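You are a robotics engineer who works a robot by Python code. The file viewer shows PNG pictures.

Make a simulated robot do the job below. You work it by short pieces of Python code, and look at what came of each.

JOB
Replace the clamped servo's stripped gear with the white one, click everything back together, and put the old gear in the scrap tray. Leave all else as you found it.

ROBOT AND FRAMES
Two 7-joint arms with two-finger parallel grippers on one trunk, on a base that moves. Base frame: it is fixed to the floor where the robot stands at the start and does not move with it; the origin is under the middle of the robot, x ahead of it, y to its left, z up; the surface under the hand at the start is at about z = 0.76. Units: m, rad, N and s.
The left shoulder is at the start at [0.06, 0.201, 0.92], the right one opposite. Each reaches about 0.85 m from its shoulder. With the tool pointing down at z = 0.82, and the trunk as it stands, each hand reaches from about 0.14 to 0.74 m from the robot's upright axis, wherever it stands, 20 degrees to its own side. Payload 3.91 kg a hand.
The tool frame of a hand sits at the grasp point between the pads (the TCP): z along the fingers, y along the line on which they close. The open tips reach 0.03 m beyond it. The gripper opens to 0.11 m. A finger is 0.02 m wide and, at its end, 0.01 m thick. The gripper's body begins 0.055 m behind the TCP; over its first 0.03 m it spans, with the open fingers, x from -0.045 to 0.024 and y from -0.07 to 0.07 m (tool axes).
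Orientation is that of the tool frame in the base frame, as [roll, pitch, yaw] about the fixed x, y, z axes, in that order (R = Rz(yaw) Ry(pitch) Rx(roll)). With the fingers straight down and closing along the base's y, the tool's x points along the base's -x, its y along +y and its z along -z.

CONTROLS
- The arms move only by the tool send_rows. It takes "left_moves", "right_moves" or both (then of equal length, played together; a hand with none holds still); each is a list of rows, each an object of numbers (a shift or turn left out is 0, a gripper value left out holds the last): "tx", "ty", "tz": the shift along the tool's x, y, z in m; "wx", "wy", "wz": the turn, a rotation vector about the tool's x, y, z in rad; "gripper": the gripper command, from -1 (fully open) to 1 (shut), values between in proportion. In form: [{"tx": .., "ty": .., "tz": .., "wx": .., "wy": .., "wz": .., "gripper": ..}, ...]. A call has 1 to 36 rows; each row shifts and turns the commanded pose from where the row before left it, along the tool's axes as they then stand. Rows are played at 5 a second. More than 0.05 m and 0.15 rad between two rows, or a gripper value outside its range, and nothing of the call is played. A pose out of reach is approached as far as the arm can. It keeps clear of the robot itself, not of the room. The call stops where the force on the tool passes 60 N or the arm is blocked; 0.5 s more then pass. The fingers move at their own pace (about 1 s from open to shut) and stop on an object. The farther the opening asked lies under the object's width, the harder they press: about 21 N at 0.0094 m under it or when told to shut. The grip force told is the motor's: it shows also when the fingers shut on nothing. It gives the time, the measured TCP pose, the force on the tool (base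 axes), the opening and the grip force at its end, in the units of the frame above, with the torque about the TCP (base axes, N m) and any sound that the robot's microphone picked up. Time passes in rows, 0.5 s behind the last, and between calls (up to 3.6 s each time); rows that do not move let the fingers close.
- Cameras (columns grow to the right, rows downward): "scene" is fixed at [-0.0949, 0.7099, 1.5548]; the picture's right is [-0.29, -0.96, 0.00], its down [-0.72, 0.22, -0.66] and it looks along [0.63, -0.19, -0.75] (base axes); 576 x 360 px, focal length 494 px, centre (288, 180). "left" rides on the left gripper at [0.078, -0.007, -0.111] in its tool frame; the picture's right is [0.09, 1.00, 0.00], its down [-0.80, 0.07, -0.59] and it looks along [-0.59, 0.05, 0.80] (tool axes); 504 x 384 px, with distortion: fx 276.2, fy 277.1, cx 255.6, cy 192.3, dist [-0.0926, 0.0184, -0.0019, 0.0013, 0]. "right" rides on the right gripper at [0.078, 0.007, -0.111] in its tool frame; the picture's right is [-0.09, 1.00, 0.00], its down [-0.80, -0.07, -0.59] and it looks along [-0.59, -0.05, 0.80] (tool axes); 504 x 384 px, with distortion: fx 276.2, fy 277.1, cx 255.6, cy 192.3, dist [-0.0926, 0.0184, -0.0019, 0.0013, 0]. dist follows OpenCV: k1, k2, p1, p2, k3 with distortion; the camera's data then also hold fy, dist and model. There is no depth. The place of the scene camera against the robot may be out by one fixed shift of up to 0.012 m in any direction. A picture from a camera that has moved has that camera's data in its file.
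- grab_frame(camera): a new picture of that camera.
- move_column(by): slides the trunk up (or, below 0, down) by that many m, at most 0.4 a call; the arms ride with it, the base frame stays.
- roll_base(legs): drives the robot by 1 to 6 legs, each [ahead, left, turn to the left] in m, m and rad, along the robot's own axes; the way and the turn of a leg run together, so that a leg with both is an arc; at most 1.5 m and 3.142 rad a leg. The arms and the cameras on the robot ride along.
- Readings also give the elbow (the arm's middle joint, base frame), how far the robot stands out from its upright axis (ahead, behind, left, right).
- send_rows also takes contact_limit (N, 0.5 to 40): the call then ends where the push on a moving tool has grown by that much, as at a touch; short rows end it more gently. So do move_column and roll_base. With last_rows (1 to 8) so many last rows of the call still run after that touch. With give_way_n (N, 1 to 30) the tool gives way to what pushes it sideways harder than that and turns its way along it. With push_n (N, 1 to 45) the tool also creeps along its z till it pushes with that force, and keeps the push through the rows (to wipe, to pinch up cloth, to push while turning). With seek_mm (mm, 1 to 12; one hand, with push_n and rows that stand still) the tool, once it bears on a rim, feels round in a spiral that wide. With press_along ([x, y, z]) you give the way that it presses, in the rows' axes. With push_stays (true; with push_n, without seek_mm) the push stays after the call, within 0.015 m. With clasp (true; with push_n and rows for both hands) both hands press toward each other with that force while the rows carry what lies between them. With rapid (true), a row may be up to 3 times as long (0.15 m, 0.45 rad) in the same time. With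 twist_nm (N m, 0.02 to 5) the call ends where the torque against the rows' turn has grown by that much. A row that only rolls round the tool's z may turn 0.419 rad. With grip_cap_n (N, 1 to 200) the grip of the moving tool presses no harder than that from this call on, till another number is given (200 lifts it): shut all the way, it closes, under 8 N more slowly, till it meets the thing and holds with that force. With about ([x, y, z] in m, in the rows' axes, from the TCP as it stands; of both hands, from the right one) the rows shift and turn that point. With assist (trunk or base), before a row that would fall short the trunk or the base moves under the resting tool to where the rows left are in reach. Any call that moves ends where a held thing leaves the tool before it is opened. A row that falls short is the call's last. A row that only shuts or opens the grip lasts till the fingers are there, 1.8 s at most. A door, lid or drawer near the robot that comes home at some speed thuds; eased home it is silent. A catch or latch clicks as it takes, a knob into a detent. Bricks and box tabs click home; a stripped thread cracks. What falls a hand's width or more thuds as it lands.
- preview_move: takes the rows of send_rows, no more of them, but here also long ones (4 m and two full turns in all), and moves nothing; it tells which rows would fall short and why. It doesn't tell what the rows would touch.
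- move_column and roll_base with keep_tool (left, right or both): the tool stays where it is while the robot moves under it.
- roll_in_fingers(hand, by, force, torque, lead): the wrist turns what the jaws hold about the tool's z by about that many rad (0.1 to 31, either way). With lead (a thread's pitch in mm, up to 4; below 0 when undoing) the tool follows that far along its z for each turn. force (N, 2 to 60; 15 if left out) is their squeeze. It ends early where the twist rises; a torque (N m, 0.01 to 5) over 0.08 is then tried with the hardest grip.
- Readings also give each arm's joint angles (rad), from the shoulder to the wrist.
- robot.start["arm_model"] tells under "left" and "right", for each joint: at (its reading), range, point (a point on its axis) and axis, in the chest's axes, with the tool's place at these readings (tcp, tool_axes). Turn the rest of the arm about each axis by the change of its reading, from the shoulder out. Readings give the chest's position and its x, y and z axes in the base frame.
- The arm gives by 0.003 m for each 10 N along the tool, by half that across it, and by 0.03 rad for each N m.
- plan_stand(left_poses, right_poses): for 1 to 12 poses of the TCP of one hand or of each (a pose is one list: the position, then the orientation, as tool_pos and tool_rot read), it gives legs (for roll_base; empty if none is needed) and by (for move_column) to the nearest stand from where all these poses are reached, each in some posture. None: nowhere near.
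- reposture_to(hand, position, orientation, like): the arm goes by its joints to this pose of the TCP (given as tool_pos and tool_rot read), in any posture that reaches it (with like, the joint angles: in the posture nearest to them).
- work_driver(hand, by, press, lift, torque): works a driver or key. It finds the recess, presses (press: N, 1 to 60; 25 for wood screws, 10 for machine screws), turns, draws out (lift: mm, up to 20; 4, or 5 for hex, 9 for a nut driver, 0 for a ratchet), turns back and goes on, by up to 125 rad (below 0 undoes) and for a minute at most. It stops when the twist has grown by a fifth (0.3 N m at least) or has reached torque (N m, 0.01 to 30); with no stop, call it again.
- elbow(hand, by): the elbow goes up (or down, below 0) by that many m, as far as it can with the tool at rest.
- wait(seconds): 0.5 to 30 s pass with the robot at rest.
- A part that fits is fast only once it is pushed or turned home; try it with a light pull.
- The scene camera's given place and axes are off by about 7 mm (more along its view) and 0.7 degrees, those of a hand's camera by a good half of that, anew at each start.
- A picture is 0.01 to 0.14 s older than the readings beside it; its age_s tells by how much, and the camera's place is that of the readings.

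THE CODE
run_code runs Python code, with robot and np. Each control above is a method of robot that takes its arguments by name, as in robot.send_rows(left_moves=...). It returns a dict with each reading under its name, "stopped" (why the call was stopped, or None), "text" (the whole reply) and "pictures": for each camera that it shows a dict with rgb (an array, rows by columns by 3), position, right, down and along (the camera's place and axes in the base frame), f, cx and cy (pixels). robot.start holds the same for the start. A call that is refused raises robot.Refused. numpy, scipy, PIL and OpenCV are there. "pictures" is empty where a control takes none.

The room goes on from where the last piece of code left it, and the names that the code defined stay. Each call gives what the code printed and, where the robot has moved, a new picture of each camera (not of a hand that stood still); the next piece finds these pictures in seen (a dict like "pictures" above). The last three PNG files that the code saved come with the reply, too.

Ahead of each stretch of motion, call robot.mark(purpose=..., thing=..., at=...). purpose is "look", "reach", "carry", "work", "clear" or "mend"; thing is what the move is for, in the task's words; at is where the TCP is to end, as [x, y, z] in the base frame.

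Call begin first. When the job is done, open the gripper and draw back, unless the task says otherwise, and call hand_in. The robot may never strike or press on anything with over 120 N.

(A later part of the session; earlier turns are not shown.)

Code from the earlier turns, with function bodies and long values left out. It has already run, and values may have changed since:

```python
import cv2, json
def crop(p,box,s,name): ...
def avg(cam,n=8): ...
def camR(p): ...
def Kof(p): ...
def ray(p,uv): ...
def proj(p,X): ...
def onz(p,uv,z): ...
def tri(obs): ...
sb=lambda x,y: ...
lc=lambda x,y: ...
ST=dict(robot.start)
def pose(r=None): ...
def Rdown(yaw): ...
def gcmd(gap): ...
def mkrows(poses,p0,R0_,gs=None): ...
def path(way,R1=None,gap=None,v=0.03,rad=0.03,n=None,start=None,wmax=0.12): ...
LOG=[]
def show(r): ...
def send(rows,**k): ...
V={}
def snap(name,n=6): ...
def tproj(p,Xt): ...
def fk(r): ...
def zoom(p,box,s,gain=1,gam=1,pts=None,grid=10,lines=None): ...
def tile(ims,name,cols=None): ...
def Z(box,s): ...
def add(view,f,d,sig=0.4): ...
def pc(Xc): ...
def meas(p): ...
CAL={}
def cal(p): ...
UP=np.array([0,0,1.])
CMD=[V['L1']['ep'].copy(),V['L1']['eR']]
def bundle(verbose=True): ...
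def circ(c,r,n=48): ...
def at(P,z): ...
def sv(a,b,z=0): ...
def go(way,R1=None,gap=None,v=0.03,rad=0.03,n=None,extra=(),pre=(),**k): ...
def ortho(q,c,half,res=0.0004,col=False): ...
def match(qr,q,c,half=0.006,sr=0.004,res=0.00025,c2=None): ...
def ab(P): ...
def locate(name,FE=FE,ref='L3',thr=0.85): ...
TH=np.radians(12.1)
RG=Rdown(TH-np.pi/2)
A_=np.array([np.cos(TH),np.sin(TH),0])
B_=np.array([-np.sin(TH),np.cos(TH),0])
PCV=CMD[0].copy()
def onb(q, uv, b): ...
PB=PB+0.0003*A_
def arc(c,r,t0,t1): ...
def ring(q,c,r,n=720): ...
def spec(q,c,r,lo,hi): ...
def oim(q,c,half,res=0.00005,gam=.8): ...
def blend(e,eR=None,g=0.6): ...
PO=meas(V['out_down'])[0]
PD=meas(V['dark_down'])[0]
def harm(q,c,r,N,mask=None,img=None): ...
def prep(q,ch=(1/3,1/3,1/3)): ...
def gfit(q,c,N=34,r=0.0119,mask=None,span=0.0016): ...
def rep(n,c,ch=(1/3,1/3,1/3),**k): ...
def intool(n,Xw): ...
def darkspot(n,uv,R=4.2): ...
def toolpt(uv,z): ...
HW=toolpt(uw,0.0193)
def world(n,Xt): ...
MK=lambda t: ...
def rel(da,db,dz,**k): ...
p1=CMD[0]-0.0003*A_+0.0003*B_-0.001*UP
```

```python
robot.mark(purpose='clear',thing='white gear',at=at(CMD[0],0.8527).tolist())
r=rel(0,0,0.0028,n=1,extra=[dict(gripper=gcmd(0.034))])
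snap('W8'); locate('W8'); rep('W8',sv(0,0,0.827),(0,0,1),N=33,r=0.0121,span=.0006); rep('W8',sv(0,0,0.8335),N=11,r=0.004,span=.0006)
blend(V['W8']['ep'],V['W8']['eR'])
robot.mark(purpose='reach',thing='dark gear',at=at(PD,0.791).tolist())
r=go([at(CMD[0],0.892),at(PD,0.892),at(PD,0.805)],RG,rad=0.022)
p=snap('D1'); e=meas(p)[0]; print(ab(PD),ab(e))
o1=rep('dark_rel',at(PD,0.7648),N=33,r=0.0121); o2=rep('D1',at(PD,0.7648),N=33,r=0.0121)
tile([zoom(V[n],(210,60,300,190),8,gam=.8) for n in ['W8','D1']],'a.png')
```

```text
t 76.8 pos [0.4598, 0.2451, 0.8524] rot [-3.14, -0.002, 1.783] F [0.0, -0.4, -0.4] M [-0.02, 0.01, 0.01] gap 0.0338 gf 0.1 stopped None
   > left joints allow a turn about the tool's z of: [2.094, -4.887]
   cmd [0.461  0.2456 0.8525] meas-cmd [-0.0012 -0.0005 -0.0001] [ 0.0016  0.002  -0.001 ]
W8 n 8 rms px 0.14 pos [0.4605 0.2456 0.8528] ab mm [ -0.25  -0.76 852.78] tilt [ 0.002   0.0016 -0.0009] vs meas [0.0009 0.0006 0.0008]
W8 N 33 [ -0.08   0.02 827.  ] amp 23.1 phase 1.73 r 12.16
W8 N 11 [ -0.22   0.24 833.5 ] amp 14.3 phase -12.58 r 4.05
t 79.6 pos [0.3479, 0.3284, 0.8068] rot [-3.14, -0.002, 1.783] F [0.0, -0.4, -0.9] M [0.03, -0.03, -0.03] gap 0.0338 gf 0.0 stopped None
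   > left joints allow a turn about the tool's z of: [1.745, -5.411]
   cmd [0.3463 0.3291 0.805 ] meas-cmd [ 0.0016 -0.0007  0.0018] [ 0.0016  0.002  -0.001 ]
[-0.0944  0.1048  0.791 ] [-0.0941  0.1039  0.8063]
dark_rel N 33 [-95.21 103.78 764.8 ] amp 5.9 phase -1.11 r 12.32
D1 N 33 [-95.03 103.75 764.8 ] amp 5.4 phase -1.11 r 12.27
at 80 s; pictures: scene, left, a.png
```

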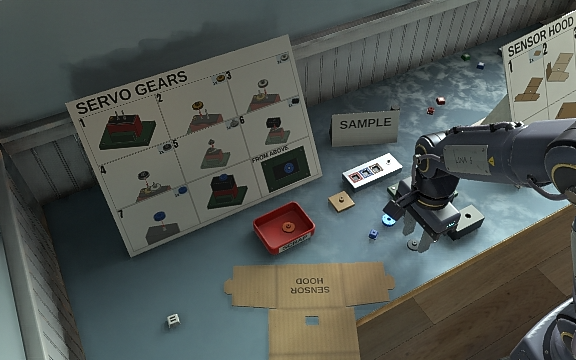

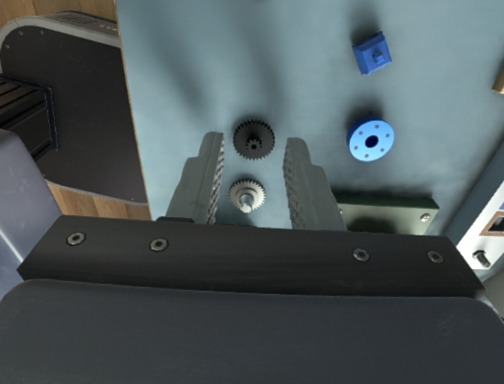

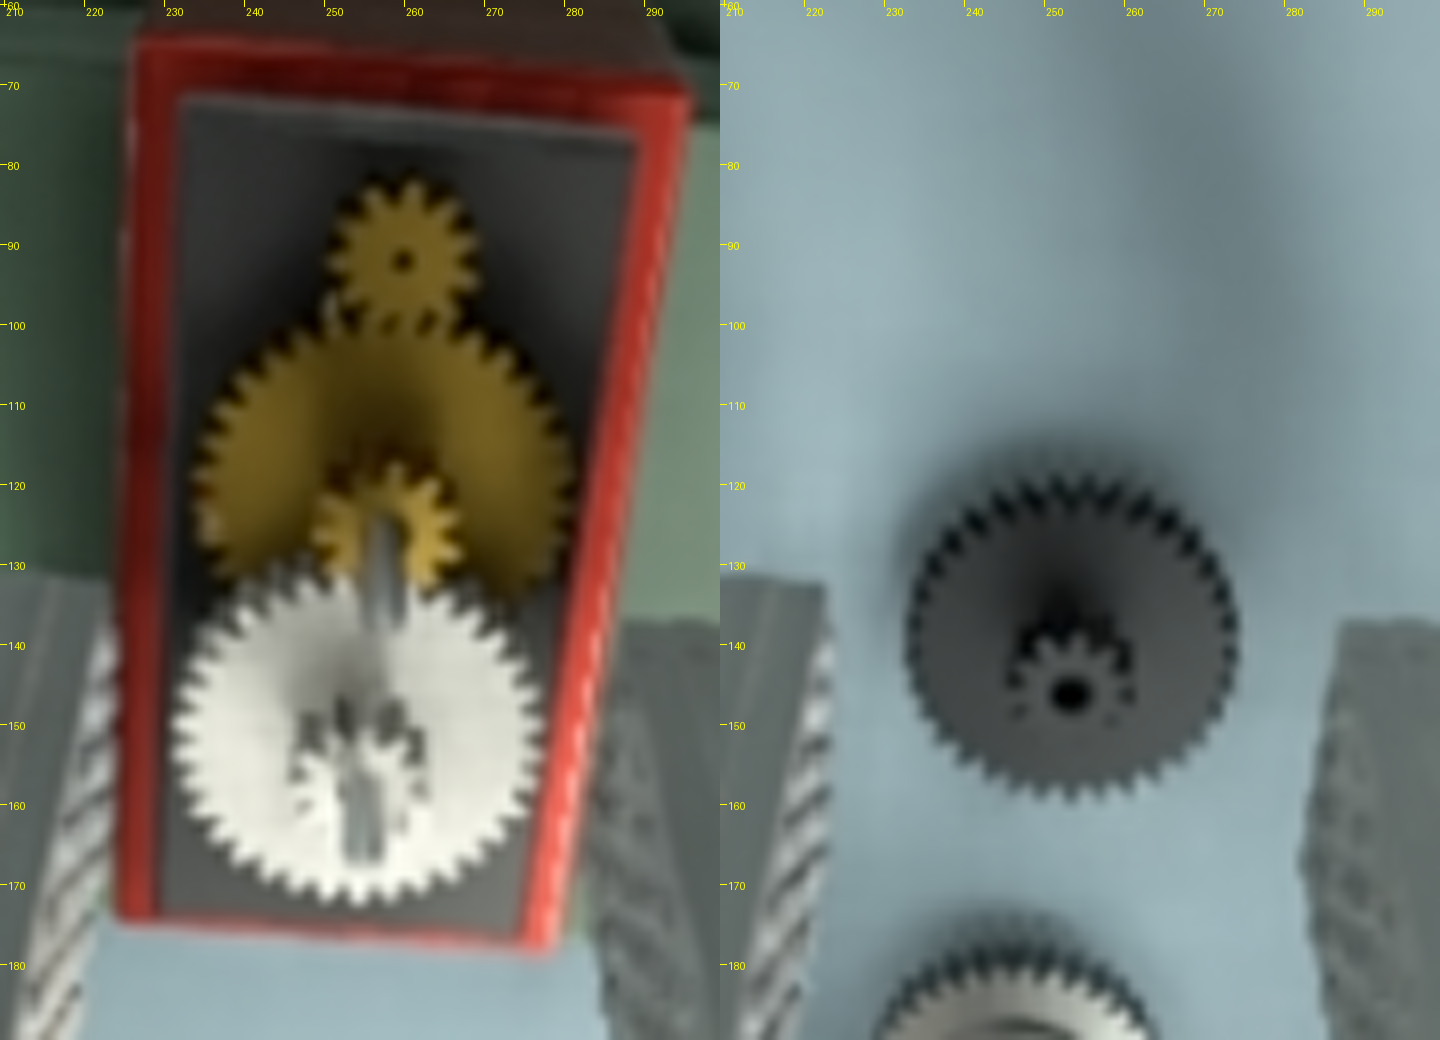

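```python
h=onz(cal('D1'),tuple(darkspot('D1',(253.3,146.3))),0.7715); print(ab(h),intool('D1',h))
blend(*meas(V['D1']),g=0.85)
r=go([at(h,0.7913)],RG,n=4,contact_limit=3)
p=snap('D2'); print(ab(meas(p)[0]),toolpt(darkspot('D2',(253.5,159.5)),0.0193))
zoom(p,(210,110,300,190),8,gam=.8).save('a.png')
```

```text
[-0.0945  0.1039  0.7715] [-0.0001 -0.0003  0.0348]
t 80.8 pos [0.3464, 0.3277, 0.7895] rot [-3.14, 0.0, 1.783] F [-0.7, -0.2, 1.8] M [-0.01, 0.02, -0.02] gap 0.034 gf 0.2 stopped None
   > left joints allow a turn about the tool's z of: [1.745, -5.411]
   cmd [0.3464 0.3282 0.7913] meas-cmd [-0.     -0.0005 -0.0018] [ 0.0016 -0.     -0.001 ]
[-0.0943  0.1044  0.7898] [-0.0008 -0.0001  0.0193]
at 81 s; pictures: scene, left, a.png
```

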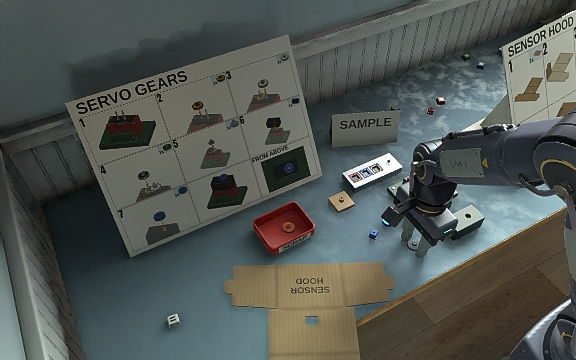

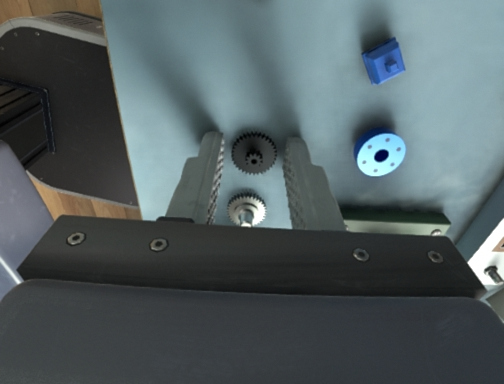

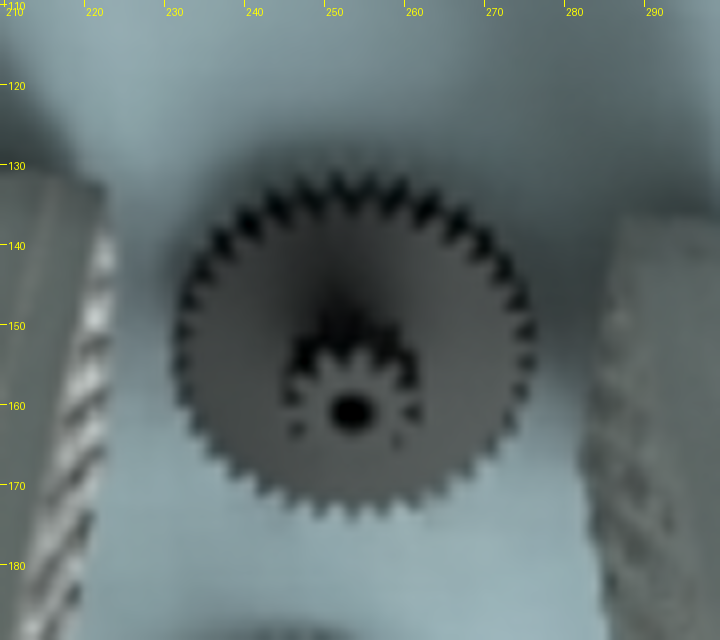

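```python
r=rel(0,0,0.0006,n=1,extra=[dict(gripper=1.0)])
snap('D3'); ud2=darkspot('D3',(253.5,160.5)); HD2=toolpt(ud2,0.0192); print(ud2,HD2)
assert 0.019<ST['left_finger_gap']<0.026
PA=sv(0,0.016)
tgt=at(PA-RG.apply([HD2[0],HD2[1],0]),0.8765)
robot.mark(purpose='carry',thing='dark gear',at=tgt.tolist())
blend(*meas(V['D3']),g=0.4)
r=go([at(CMD[0],0.893),at(tgt,0.893),tgt],RG,rad=0.035)
snap('D4'); locate('D4'); ud2=darkspot('D4',ud2); HD2=toolpt(ud2,0.0192); print(ud2,'bore',ab(world('D4',HD2+[0,0,0.0105]))*1000)
rep('D4',world('D4',HD2),N=11,r=0.004,span=.0006)
zoom(V['D4'],(210,70,300,190),8,gam=.8).save('a.png')
```

```text
t 81.6 pos [0.3469, 0.3295, 0.7894] rot [-3.14, 0.0, 1.782] F [0.5, -0.3, 0.3] M [0.0, 0.01, 0.03] gap 0.0215 gf 20.6 stopped None
   > left joints allow a turn about the tool's z of: [1.745, -5.411]
   cmd [0.3464 0.3282 0.7919] meas-cmd [ 0.0005  0.0013 -0.0025] [ 0.0016 -0.     -0.    ]
[253.3884 162.7386] [-0.0017 -0.0001  0.0192]
t 84.2 pos [0.4559, 0.2641, 0.8775] rot [-3.14, 0.0, 1.782] F [0.0, 0.0, -0.5] M [0.02, 0.0, 0.0] gap 0.0215 gf 21.4 stopped None
   > left joints allow a turn about the tool's z of: [1.92, -4.887]
   cmd [0.457  0.2637 0.8765] meas-cmd [-0.0011  0.0004  0.001 ] [ 0.0016 -0.     -0.    ]
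D4 n 9 rms px 0.14 pos [0.4568 0.2635 0.8773] ab mm [ -0.14  17.57 877.26] tilt [ 0.0014  0.001  -0.002 ] vs meas [ 0.0004 -0.0012  0.0002]
[253.3819 162.7274] bore [ -0.318   15.8994 847.5614]
D4 N 11 [ -0.3   15.88 858.06] amp 5.6 phase -11.58 r 4.08
at 84 s; pictures: scene, left, a.png
```

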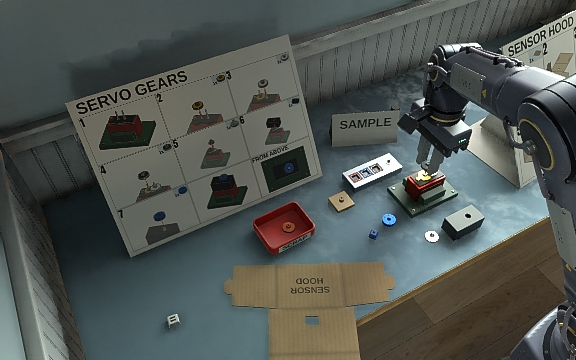

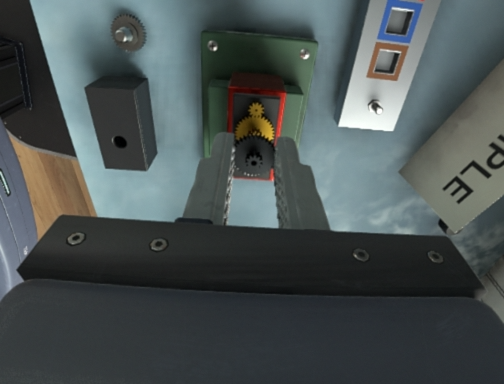

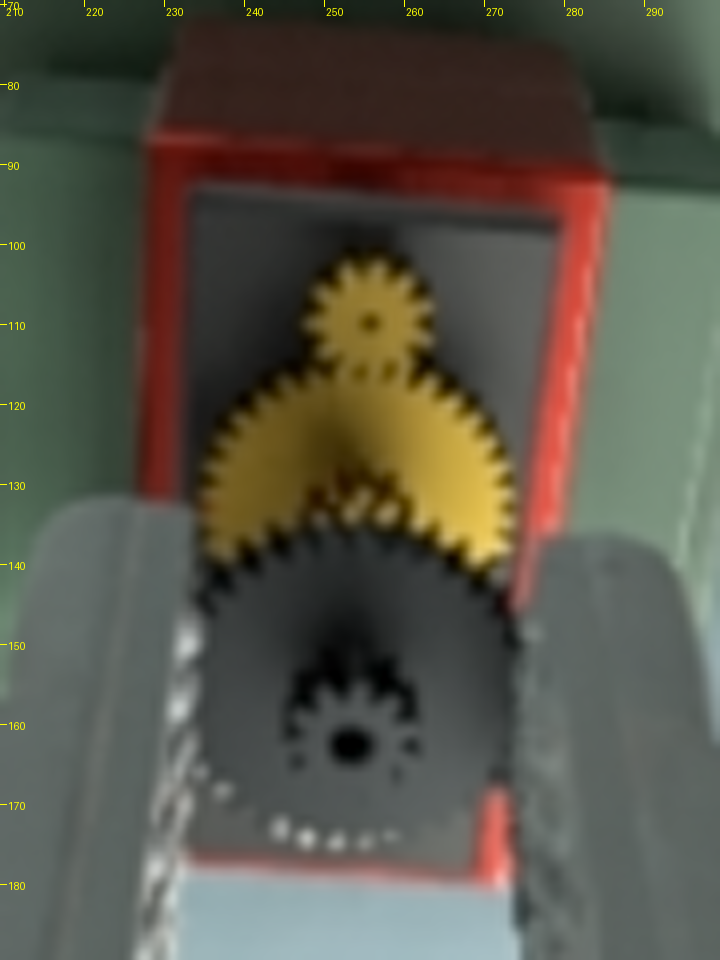

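```python
def shift(n1,n2,box,sr=6):
    x0,y0,x1,y1=box;s=8
    up=lambda a:cv2.resize(a.mean(2).astype(np.float32),None,fx=s,fy=s,interpolation=cv2.INTER_CUBIC)
    m=cv2.matchTemplate(up(V[n2]['rgbf'][y0-sr:y1+sr,x0-sr:x1+sr]),up(V[n1]['rgbf'][y0:y1,x0:x1]),cv2.TM_CCOEFF_NORMED)
    j,i=np.unravel_index(m.argmax(),m.shape);return np.array([i/s-sr,j/s-sr,m.max()])
sh=[shift('dark_down','D3',b) for b in [(243,127,265,141),(243,166,265,178),(247,154,260,166)]];print(sh)
assert abs(sh[2][1]-(sh[0][1]+sh[1][1])/2)<0.5
CMD[0]=V['D4']['ep'].copy()
robot.mark(purpose='work',thing='dark gear',at=at(CMD[0],0.858).tolist())
p1=CMD[0]+0.0003*A_-0.003*UP
r=go([p1,at(p1,0.8555)],n=14,rad=0.001,contact_limit=6)
snap('D5'); locate('D5'); print('bore',ab(world('D5',HD2+[0,0,0.0105]))*1000)
zoom(V['D5'],(210,80,300,200),8,gam=.8).save('a.png')
```

```text
[array([-0.125,  2.625,  0.984]), array([-0.25  ,  2.5   ,  0.9922]), array([-0.125 ,  2.75  ,  0.9902])]
t 87.7 pos [0.4558, 0.2652, 0.8564] rot [-3.14, 0.0, 1.782] F [-1.5, 1.2, 0.2] M [-0.01, 0.03, -0.01] gap 0.0215 gf 21.1 stopped stopped in row 14 (left hand): the force on the tool changed by as much as was asked; the commanded pose now lies on the row's line, as far along as the tool got
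   > left joints allow a turn about the tool's z of: [2.094, -4.887]
   > stopped in row 14 (left hand): the force on the tool changed by as much as was asked; the commanded pose now lies on the row's line, as far along as the tool got
   cmd [0.457  0.2636 0.8564] meas-cmd [-0.0012  0.0016 -0.    ] [ 0.0016 -0.     -0.    ]
D5 n 9 rms px 0.16 pos [0.4573 0.2633 0.8575] ab mm [  0.38  17.28 857.46] tilt [ 0.0018  0.0009 -0.0019] vs meas [ 0.0007 -0.0011  0.0008]
bore [  0.1855  15.6041 827.7632]
at 88 s; pictures: scene, left, a.png
```

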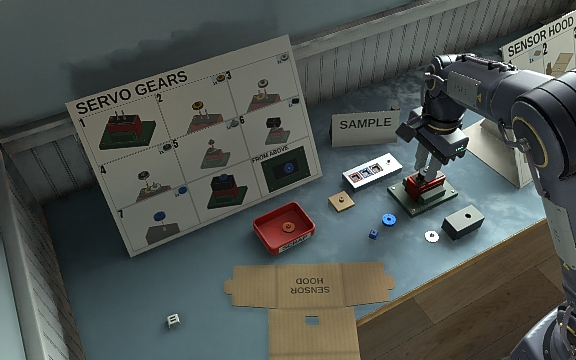

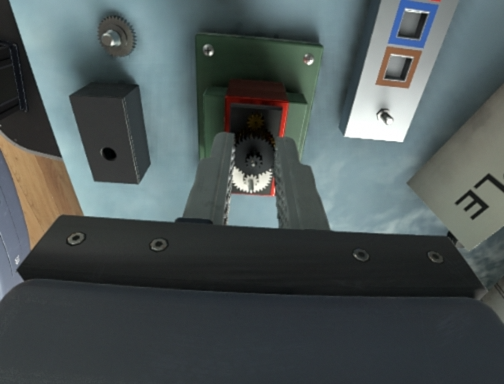

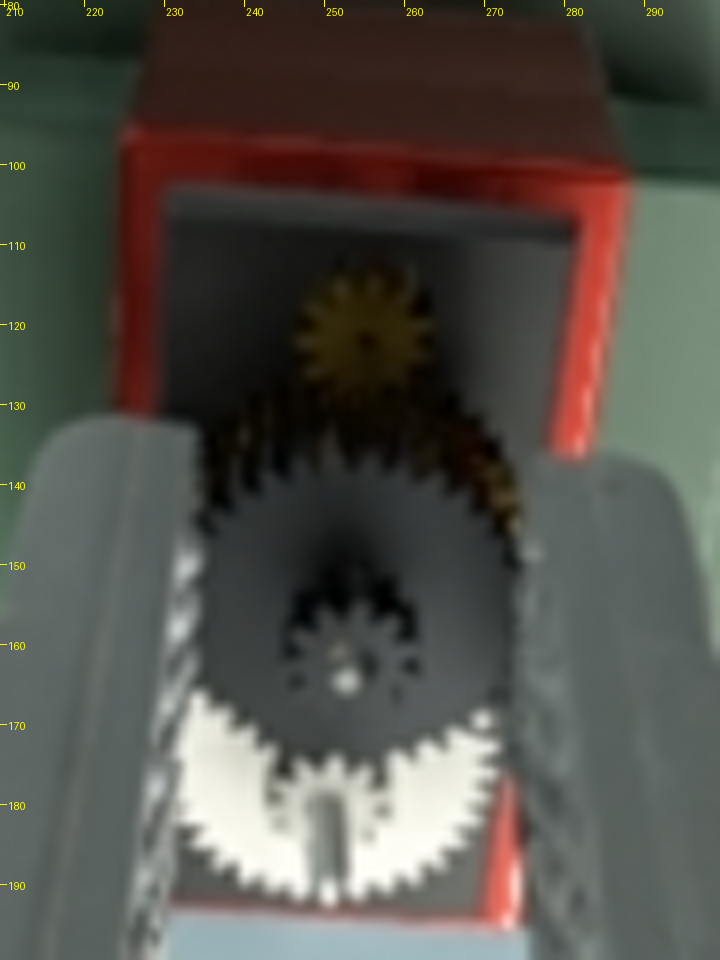

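```python
robot.mark(purpose='clear',thing='dark gear',at=V['D5']['ep'].tolist())
send([dict(gripper=gcmd(0.034))])
snap('D6'); locate('D6'); rep('D6',sv(0,0.016,0.839),N=11,r=0.004,span=.0006); rep('dark_pre',sv(0,0.016,0.839),N=11,r=0.004,span=.0006)
tile([oim(cal(n),sv(0,0.01,0.835),0.024,0.00007,gam=.7) for n in ['dark_pre','D6']],'b.png')
blend(V['D6']['ep'],V['D6']['eR'])
robot.mark(purpose='reach',thing='output gear',at=at(PO,0.791).tolist())
r=go([at(CMD[0],0.892),at(PO,0.892),at(PO,0.807)],RG,rad=0.022)
p=snap('O1'); e=meas(p)[0]; print(ab(PO),ab(e))
o2=rep('O1',at(PO,0.7645),(1,0,-.7),N=33,r=0.0121); print(intool('O1',o2[0]))
zoom(p,(210,90,300,190),8,gam=.8).save('a.png')
```

```text
t 88.5 pos [0.4553, 0.2651, 0.8565] rot [3.137, 0.003, 1.781] F [0.7, -0.9, -0.6] M [-0.01, 0.0, 0.01] gap 0.0337 gf 0.0 stopped None
   > left joints allow a turn about the tool's z of: [2.094, -4.887]
D6 n 9 rms px 0.14 pos [0.4568 0.2633 0.8577] ab mm [ -0.2   17.31 857.67] tilt [-0.0048 -0.0035 -0.0011] vs meas [ 0.0008 -0.0016  0.0009]
D6 N 11 [ -0.05  15.87 839.  ] amp 5.8 phase -11.63 r 4.09
dark_pre N 11 [ -0.05  16.22 839.  ] amp 6.1 phase -11.62 r 4.08
t 90.8 pos [0.3503, 0.2877, 0.8067] rot [-3.14, 0.001, 1.783] F [0.2, -0.1, 0.2] M [-0.03, 0.0, 0.01] gap 0.0337 gf 0.1 stopped None
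   > left joints allow a turn about the tool's z of: [1.92, -4.363]
   cmd [0.3519 0.2882 0.807 ] meas-cmd [-0.0016 -0.0005 -0.0003] [ 0.0016 -0.001  -0.001 ]
[-0.0975  0.0636  0.7902] [-0.0997  0.0638  0.8069]
O1 N 33 [-96.98  62.03 764.5 ] amp 3.3 phase 1.50 r 12.17
[-0.0018  0.0027  0.0424]
at 91 s; pictures: scene, left, b.png, a.png
```

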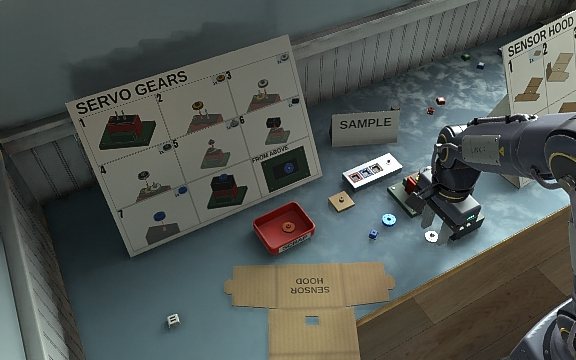

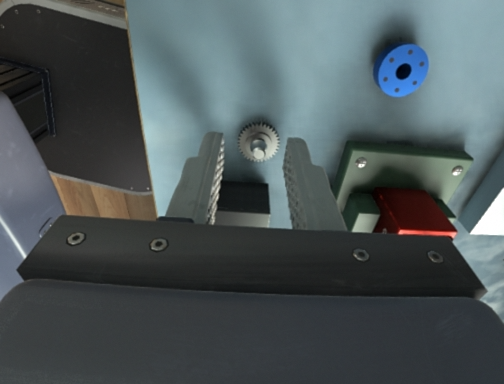

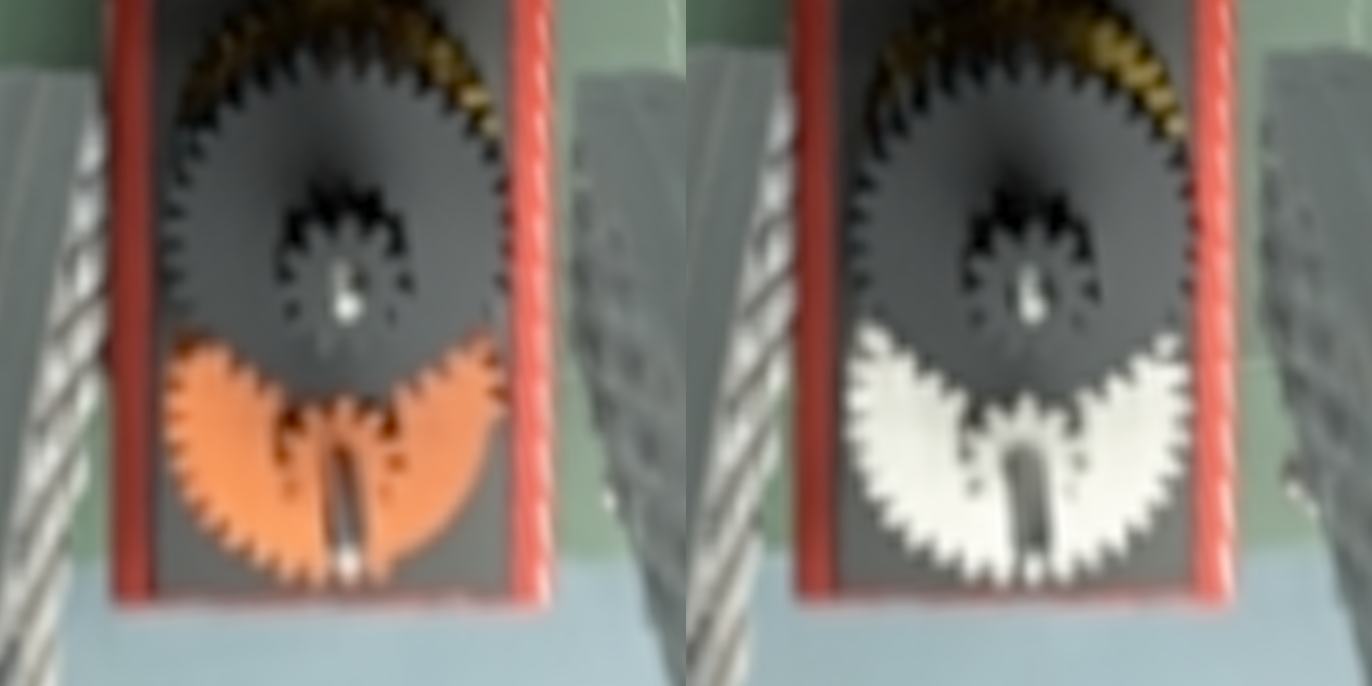

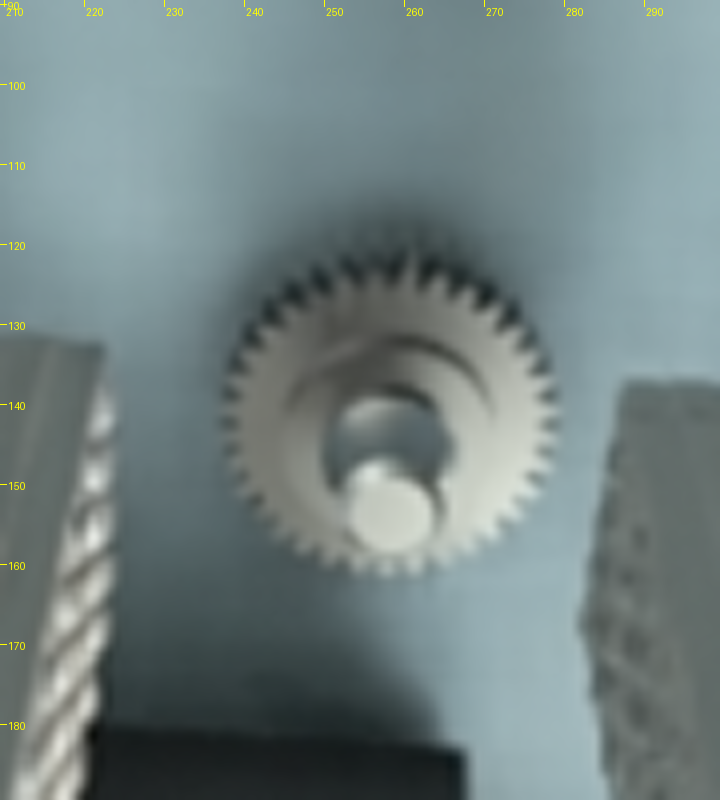

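```python
blend(*meas(V['O1']),g=0.9)
r=go([at(o2[0]+0.0003*B_-0.0003*A_,0.7911)],RG,n=4,contact_limit=3)
p=snap('O2'); print(ab(meas(p)[0]))
o=rep('O2',world('O2',[0,0,0.026]),(1,0,-.7),N=33,r=0.0121,span=0.002); print(intool('O2',o[0]))
o=rep('out_rel',world('out_rel',[-0.001,0,0.026]),(1,0,-.7),N=33,r=0.0121,span=0.002); print(intool('out_rel',o[0]))
zoom(p,(210,110,300,190),8,gam=.8).save('a.png')
```

```text
t 91.9 pos [0.3535, 0.2876, 0.7918] rot [-3.14, 0.001, 1.783] F [-0.5, -0.2, 0.0] M [0.02, 0.01, -0.03] gap 0.0337 gf 0.0 stopped None
   > left joints allow a turn about the tool's z of: [1.92, -5.236]
   cmd [0.3524 0.2869 0.7911] meas-cmd [0.0011 0.0007 0.0007] [ 0.0016 -0.001  -0.001 ]
[-0.0957  0.0625  0.7916]
O2 N 33 [-96.66  62.95 765.57] amp 3.8 phase 1.49 r 12.03
[ 0.0005 -0.001   0.026 ]
out_rel N 33 [-96.23  63.27 764.97] amp 4.2 phase 1.44 r 12.11
[-0.0012 -0.0002  0.026 ]
at 92 s; pictures: scene, left, a.png
```

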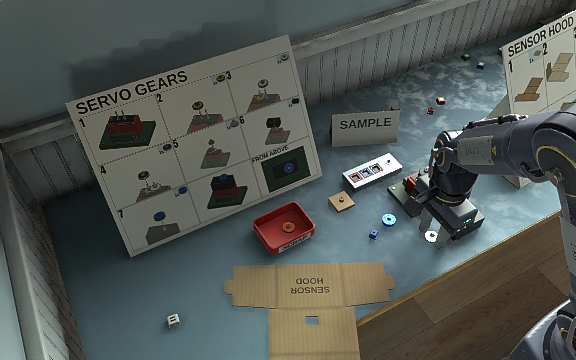

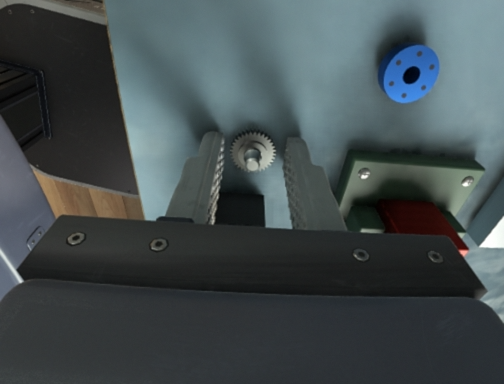

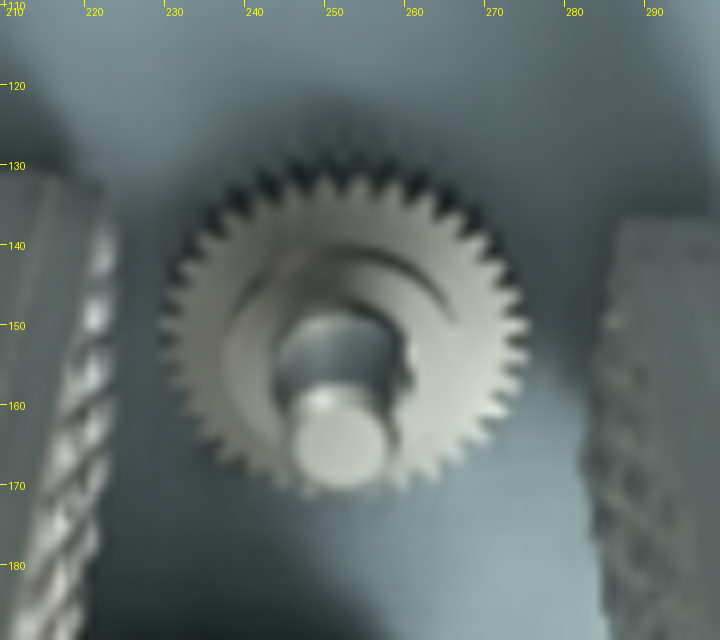

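```python
r=rel(-0.0005,0,-0.0005,n=1,extra=[dict(gripper=1.0)])
snap('O3')
assert 0.019<ST['left_finger_gap']<0.026
sh=[shift('out_down','O3',b) for b in [(243,128,265,141),(238,164,268,178),(245,160,261,175)]];print(sh)
o=rep('O3',world('O3',[0,0,0.0262]),(1,0,-.7),N=33,r=0.0121,span=0.002,mask=MK); HG=intool('O3',o[0]); print(HG)
o=rep('out_down',world('out_down',[-.001,0,0.0261]),(1,0,-.7),N=33,r=0.0121,span=0.002,mask=MK); HG0=intool('out_down',o[0]); print(HG0,ab(world('out_grip',HG0)))
tgt=at(PB-RG.apply([HG[0],HG[1],0]),0.878)
robot.mark(purpose='carry',thing='output gear',at=tgt.tolist())
blend(*meas(V['O3']),g=0.4)
r=go([at(CMD[0],0.894),at(tgt,0.894),tgt],RG,rad=0.035)
snap('O4'); locate('O4'); print('bore',ab(world('O4',HG+[0,0,0.004]))*1000, shift('O3','O4',(245,156,261,173)))
tile([zoom(V[n],(210,70,300,190),8,gam=.8) for n in ['O3','O4']],'a.png')
```

```text
t 92.8 pos [0.3551, 0.2879, 0.7907] rot [3.141, -0.001, 1.783] F [-0.5, -0.7, 0.1] M [-0.01, 0.0, -0.01] gap 0.0216 gf 21.3 stopped None
   > left joints allow a turn about the tool's z of: [1.92, -5.236]
   cmd [0.3519 0.2868 0.7906] meas-cmd [0.0032 0.0011 0.0001] [-0.0006  0.001  -0.001 ]
[array([-0.375 , -1.5   ,  0.9439]), array([ 0.125 , -1.625 ,  0.9826]), array([ 0.    , -1.875 ,  0.9793])]
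O3 N 33 [-94.68  62.46 764.77] amp 3.1 phase 2.38 r 12.11
[-0.0005 -0.0001  0.0262]
out_down N 33 [-97.55  62.24 764.11] amp 3.4 phase 1.47 r 12.18
[-0.0015 -0.0001  0.0261] [-0.0002 -0.      0.838 ]
t 95.2 pos [0.4618, 0.2457, 0.879] rot [3.141, -0.004, 1.783] F [-0.5, 0.3, -0.8] M [0.0, 0.03, 0.03] gap 0.0216 gf 20.7 stopped None
   > left joints allow a turn about the tool's z of: [2.094, -4.887]
   cmd [0.4606 0.2469 0.878 ] meas-cmd [ 0.0012 -0.0012  0.001 ] [-0.0006  0.004  -0.001 ]
O4 n 8 rms px 0.09 pos [0.4622 0.2455 0.8791] ab mm [  1.36  -1.15 879.09] tilt [ 0.0004  0.0044 -0.0018] vs meas [ 0.0007 -0.0002  0.0003]
bore [  1.2173  -1.4989 848.8882] [0.125  0.25   0.9269]
at 95 s; pictures: scene, left, a.png
```

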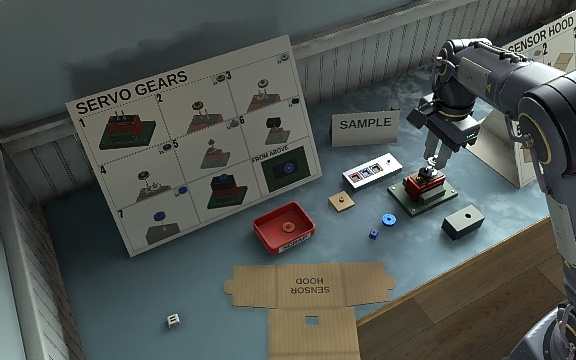

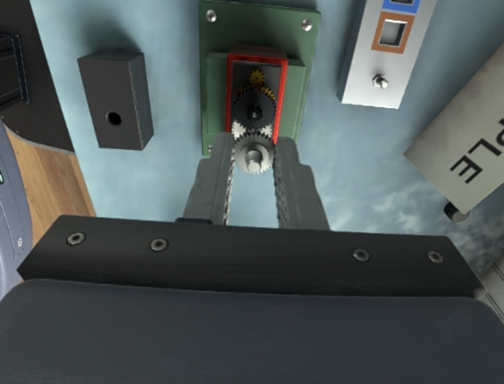

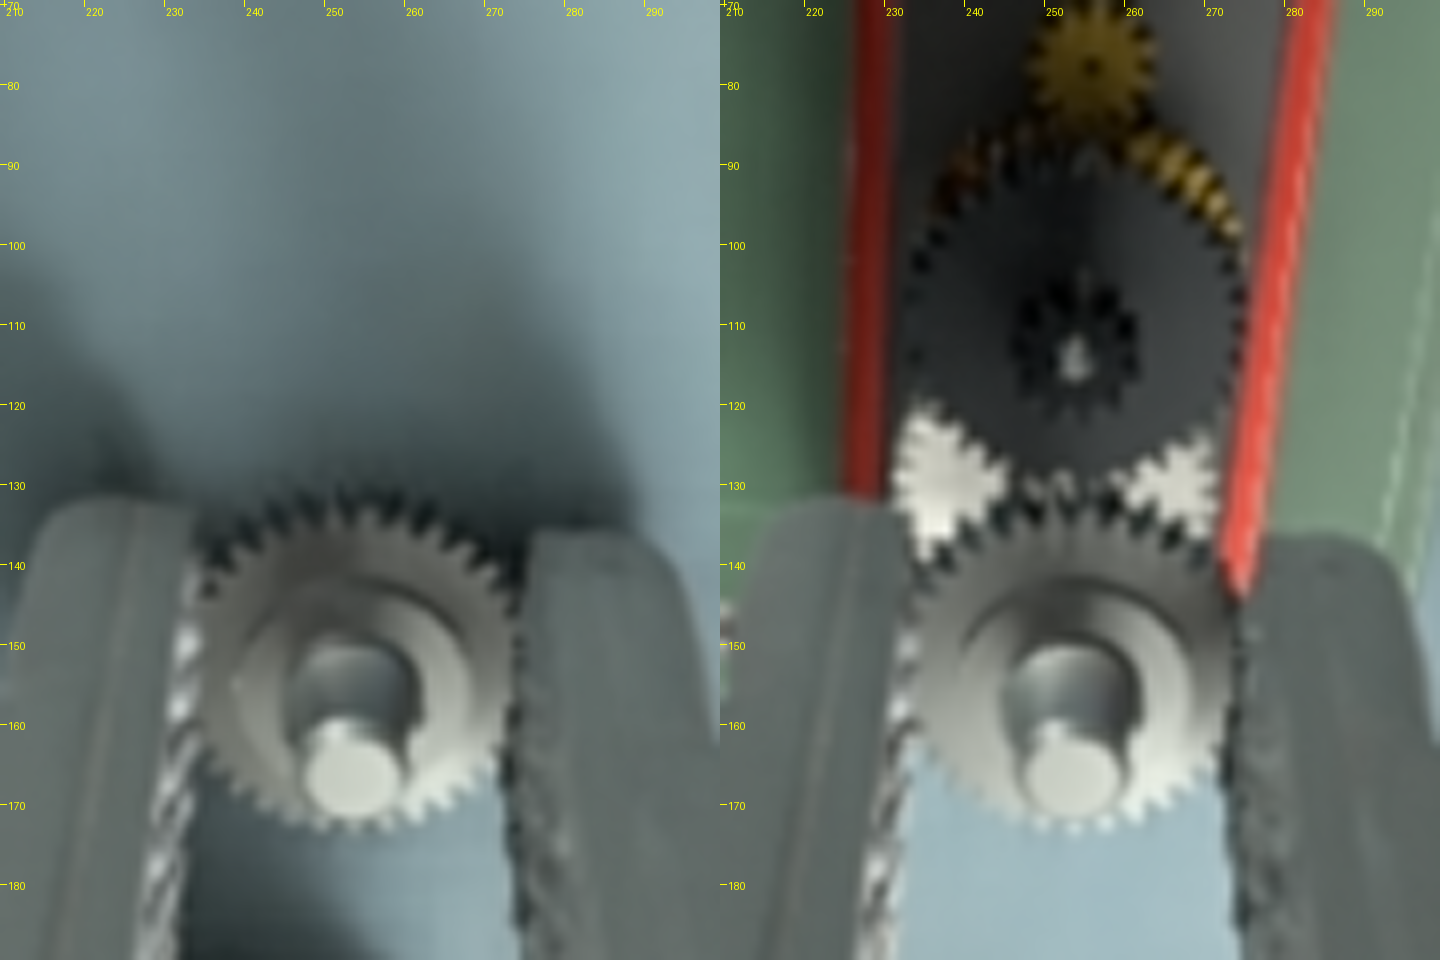

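```python
RO=Rdown(TH-np.pi/2-np.radians(0.9))
r=rel(-0.0011,0.0012,-0.004,n=3,R1=RO)
snap('O5'); locate('O5'); print('bore',ab(world('O5',HG+[0,0,0.004]))*1000)
o=rep('O5',world('O5',HG),N=33,r=0.0121,span=0.0004,mask=MK)
```

```text
t 96.3 pos [0.4605, 0.2477, 0.8751] rot [-3.139, -0.002, 1.764] F [0.7, -0.3, -1.0] M [0.0, 0.04, -0.01] gap 0.0216 gf 20.9 stopped None
   > left joints allow a turn about the tool's z of: [2.094, -4.887]
   cmd [0.4593 0.2478 0.874 ] meas-cmd [ 0.0012 -0.0001  0.0011] [0.0026 0.002  0.0023]
O5 n 8 rms px 0.12 pos [0.4607 0.2483 0.8749] ab mm [  0.48   1.89 874.9 ] tilt [0.0024 0.0022 0.0165] vs meas [ 0.0004  0.0008 -0.0003]
bore [  0.269    1.4761 844.6959]
O5 N 33 [  0.28   1.48 848.7 ] amp 7.8 phase 1.34 r 12.10
at 96 s; pictures: scene, left
```

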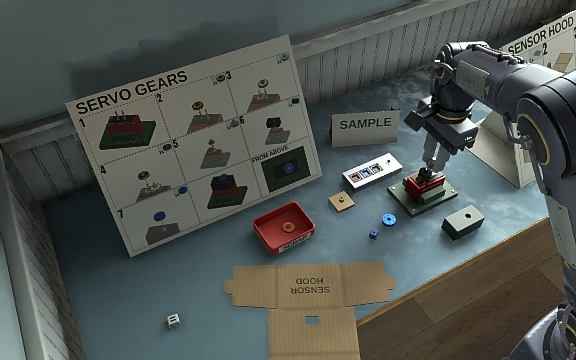

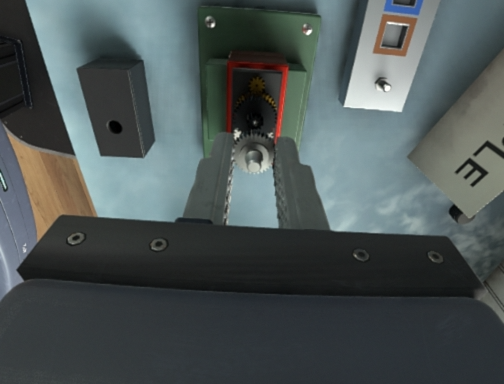

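```python
r=rel(-0.0002,-0.0006,-0.001,n=2)
snap('O6'); locate('O6'); print('bore',ab(world('O6',HG+[0,0,0.004]))*1000)
```

```text
t 97.2 pos [0.4591, 0.2481, 0.8732] rot [-3.139, -0.002, 1.766] F [0.4, -0.8, -0.5] M [0.05, 0.0, 0.0] gap 0.0216 gf 21.4 stopped None
   > left joints allow a turn about the tool's z of: [2.094, -4.887]
   cmd [0.4592 0.2472 0.873 ] meas-cmd [-0.0001  0.0009  0.0002] [0.0026 0.002  0.0003]
O6 n 8 rms px 0.11 pos [0.4601 0.248  0.8737] ab mm [ -0.11   1.64 873.66] tilt [0.0029 0.0026 0.0158] vs meas [ 0.0003 -0.0005  0.0004]
bore [ -0.3353   1.2423 843.4617]
at 97 s; pictures: scene
```

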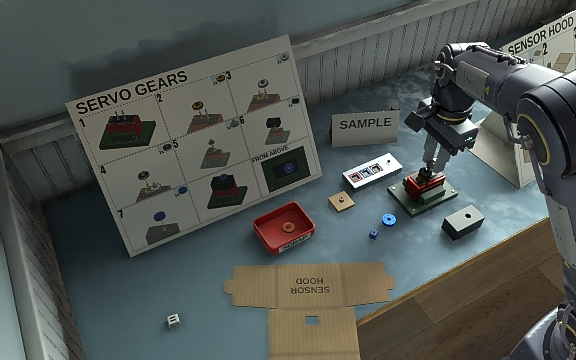

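```python
r=rel(0.0001,-0.0008,-0.0002,n=2)
snap('O7'); locate('O7'); print('bore',ab(world('O7',HG+[0,0,0.004]))*1000)
for l in LOG[-4:]: print(l['left_joint angles'])
```

```text
t 98.0 pos [0.4602, 0.2454, 0.8726] rot [-3.139, -0.002, 1.766] F [0.0, -0.5, -0.9] M [0.0, -0.01, -0.01] gap 0.0216 gf 21.3 stopped None
   > left joints allow a turn about the tool's z of: [2.094, -4.887]
   cmd [0.4595 0.2464 0.8728] meas-cmd [ 0.0007 -0.001  -0.0002] [0.0026 0.002  0.0003]
O7 n 8 rms px 0.12 pos [0.4606 0.2462 0.8728] ab mm [  0.03  -0.16 872.84] tilt [0.0033 0.0014 0.016 ] vs meas [ 0.      0.0002 -0.0002]
bore [ -0.2072  -0.5942 842.6448]
[0.042, 0.379, 0.106, 1.676, -0.433, 1.148, -1.11]
[0.052, 0.379, 0.106, 1.686, -0.433, 1.134, -1.136]
[0.052, 0.379, 0.106, 1.689, -0.435, 1.131, -1.133]
[0.051, 0.382, 0.106, 1.689, -0.435, 1.129, -1.127]
at 98 s; pictures: scene
```

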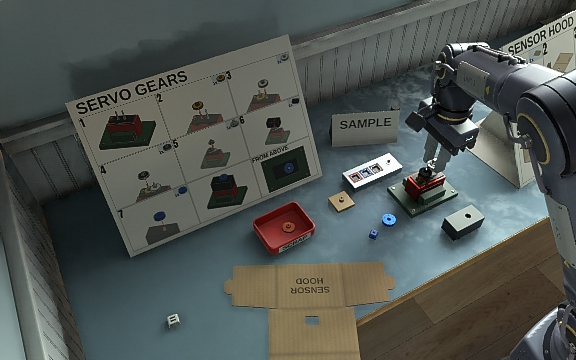

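```python
CMD[0]=V['O7']['ep'].copy()
robot.mark(purpose='work',thing='output gear',at=at(CMD[0],0.864).tolist())
r=go([at(CMD[0]+0.0002*B_,0.8612)],n=9,contact_limit=7)
snap('O8'); locate('O8'); print('bore',ab(world('O8',HG+[0,0,0.004]))*1000, shift('O7','O8',(245,156,261,173)))
tile([zoom(V[n],(210,70,300,190),8,gam=.8) for n in ['out_grip','O8']],'a.png')
```

```text
t 100.0 pos [0.4614, 0.2469, 0.8646] rot [-3.139, -0.002, 1.766] F [-1.5, 0.3, 5.1] M [0.06, 0.07, 0.0] gap 0.0216 gf 21.3 stopped None
   > left joints allow a turn about the tool's z of: [2.094, -4.887]
   cmd [0.4606 0.2464 0.8612] meas-cmd [0.0008 0.0005 0.0034] [0.0026 0.002  0.0003]
O8 n 8 rms px 0.11 pos [0.4607 0.2465 0.8642] ab mm [  0.17   0.05 864.21] tilt [0.0026 0.0031 0.0158] vs meas [ 0.     -0.0001  0.0003]
bore [ -0.046   -0.3355 834.0113] [0.     0.     0.9958]
at 100 s; pictures: scene, left, a.png
```

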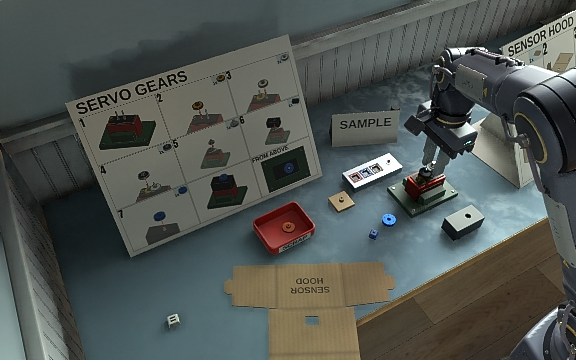

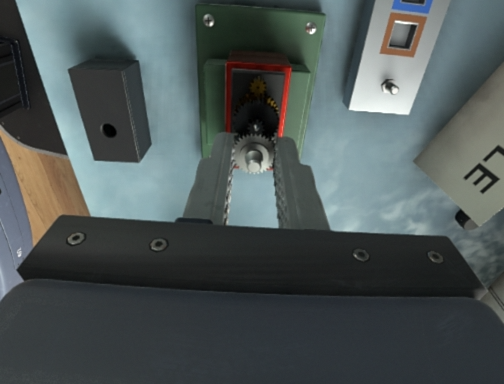

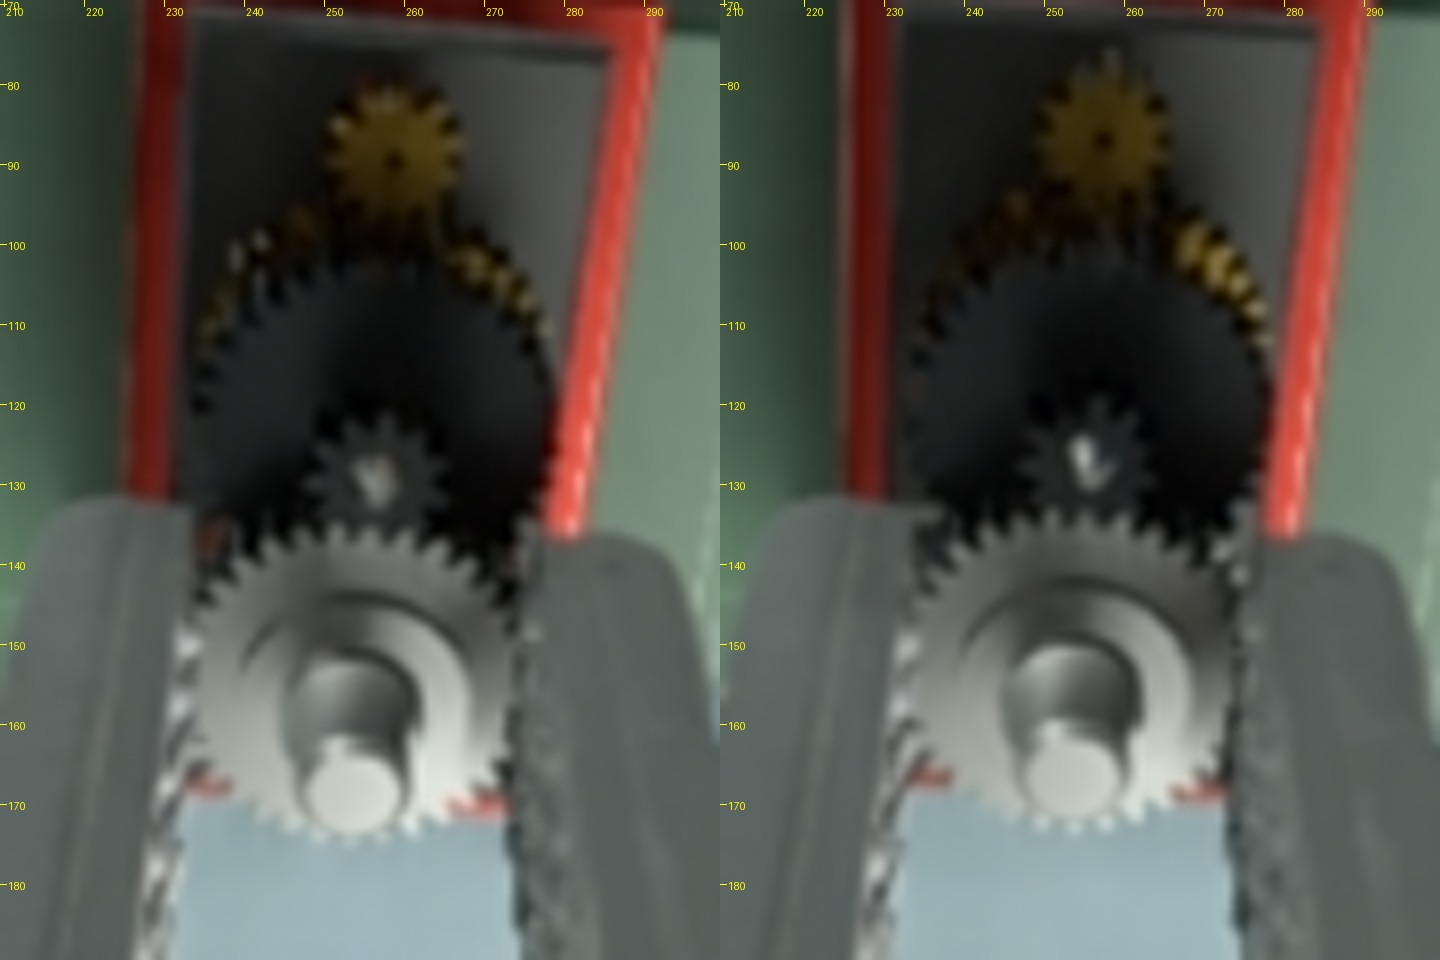

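```python
robot.mark(purpose='clear',thing='output gear',at=V['O8']['ep'].tolist())
r=rel(0,0,0.0018,n=1,extra=[dict(gripper=gcmd(0.036))])
snap('O9'); locate('O9'); rep('O9',sv(0,0,0.838),N=33,span=.0006); rep('out_pre',sv(0,0,0.838),N=33,span=.0006)
tile([oim(cal(n),sv(0,0.01,0.838),0.028,0.00008,gam=.7) for n in ['out_pre','O9']],'b.png')
blend(V['O9']['ep'],V['O9']['eR'])
robot.mark(purpose='reach',thing='servo cover',at=PCV.tolist())
r=go([at(CMD[0],0.902),at(PCV,0.895),at(PCV,0.829)],RG,gap=0.052,rad=0.022)
p=snap('C1'); e=meas(p)[0]; print(ab(PCV),ab(e))
CK=['c_NL','c_FL','c_FR','c_NR']; CT=np.array([intool('cover_grip',CAL['X'][k]) for k in CK]); CW=world('cover_down',CT)
zoom(p,(200,50,310,210),7,gam=.8,pts=proj(cal(p),CW)).save('a.png')
for c in CW:
    uv,s=match(cal('cover_rel'),cal('C1'),c,sr=0.005)
    if s: print(round(s,3),(ab(onz(cal('C1'),tuple(uv),c[2]))-ab(c))*1000)
```

```text
t 100.9 pos [0.4604, 0.2459, 0.8636] rot [-3.138, -0.002, 1.766] F [-0.5, -0.2, 0.5] M [-0.02, -0.01, 0.01] gap 0.0357 gf 0.0 stopped None
   > left joints allow a turn about the tool's z of: [2.094, -4.887]
   cmd [0.4606 0.2464 0.863 ] meas-cmd [-0.0002 -0.0005  0.0006] [0.0036 0.002  0.0003]
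O9 n 8 rms px 0.11 pos [0.4605 0.2462 0.8633] ab mm [ -0.12  -0.14 863.28] tilt [0.0039 0.0026 0.0153] vs meas [ 0.0003 -0.0007  0.0001]
O9 N 33 [ -0.07  -0.35 838.  ] amp 14.5 phase 1.43 r 12.13
out_pre N 33 [  0.39   0.05 838.  ] amp 15.3 phase 1.46 r 12.13
t 103.1 pos [0.3577, 0.221, 0.8282] rot [3.139, 0.001, 1.779] F [0.1, -0.5, 1.0] M [-0.01, -0.01, 0.01] gap 0.0521 gf 0.0 stopped None
   > left joints allow a turn about the tool's z of: [2.094, -4.887]
   cmd [0.3583 0.2208 0.829 ] meas-cmd [-0.0006  0.0002 -0.0008] [-0.0026 -0.001   0.003 ]
[-0.1054 -0.0036  0.8027] [-0.1053 -0.0033  0.828 ]
0.977 [ 0.245  -0.9849  0.    ]
0.991 [ 0.2448 -0.9679  0.    ]
0.787 [ 1.3896 -0.9777  0.    ]
0.996 [ 0.2545 -1.2576  0.    ]
at 103 s; pictures: scene, left, b.png, a.png
```

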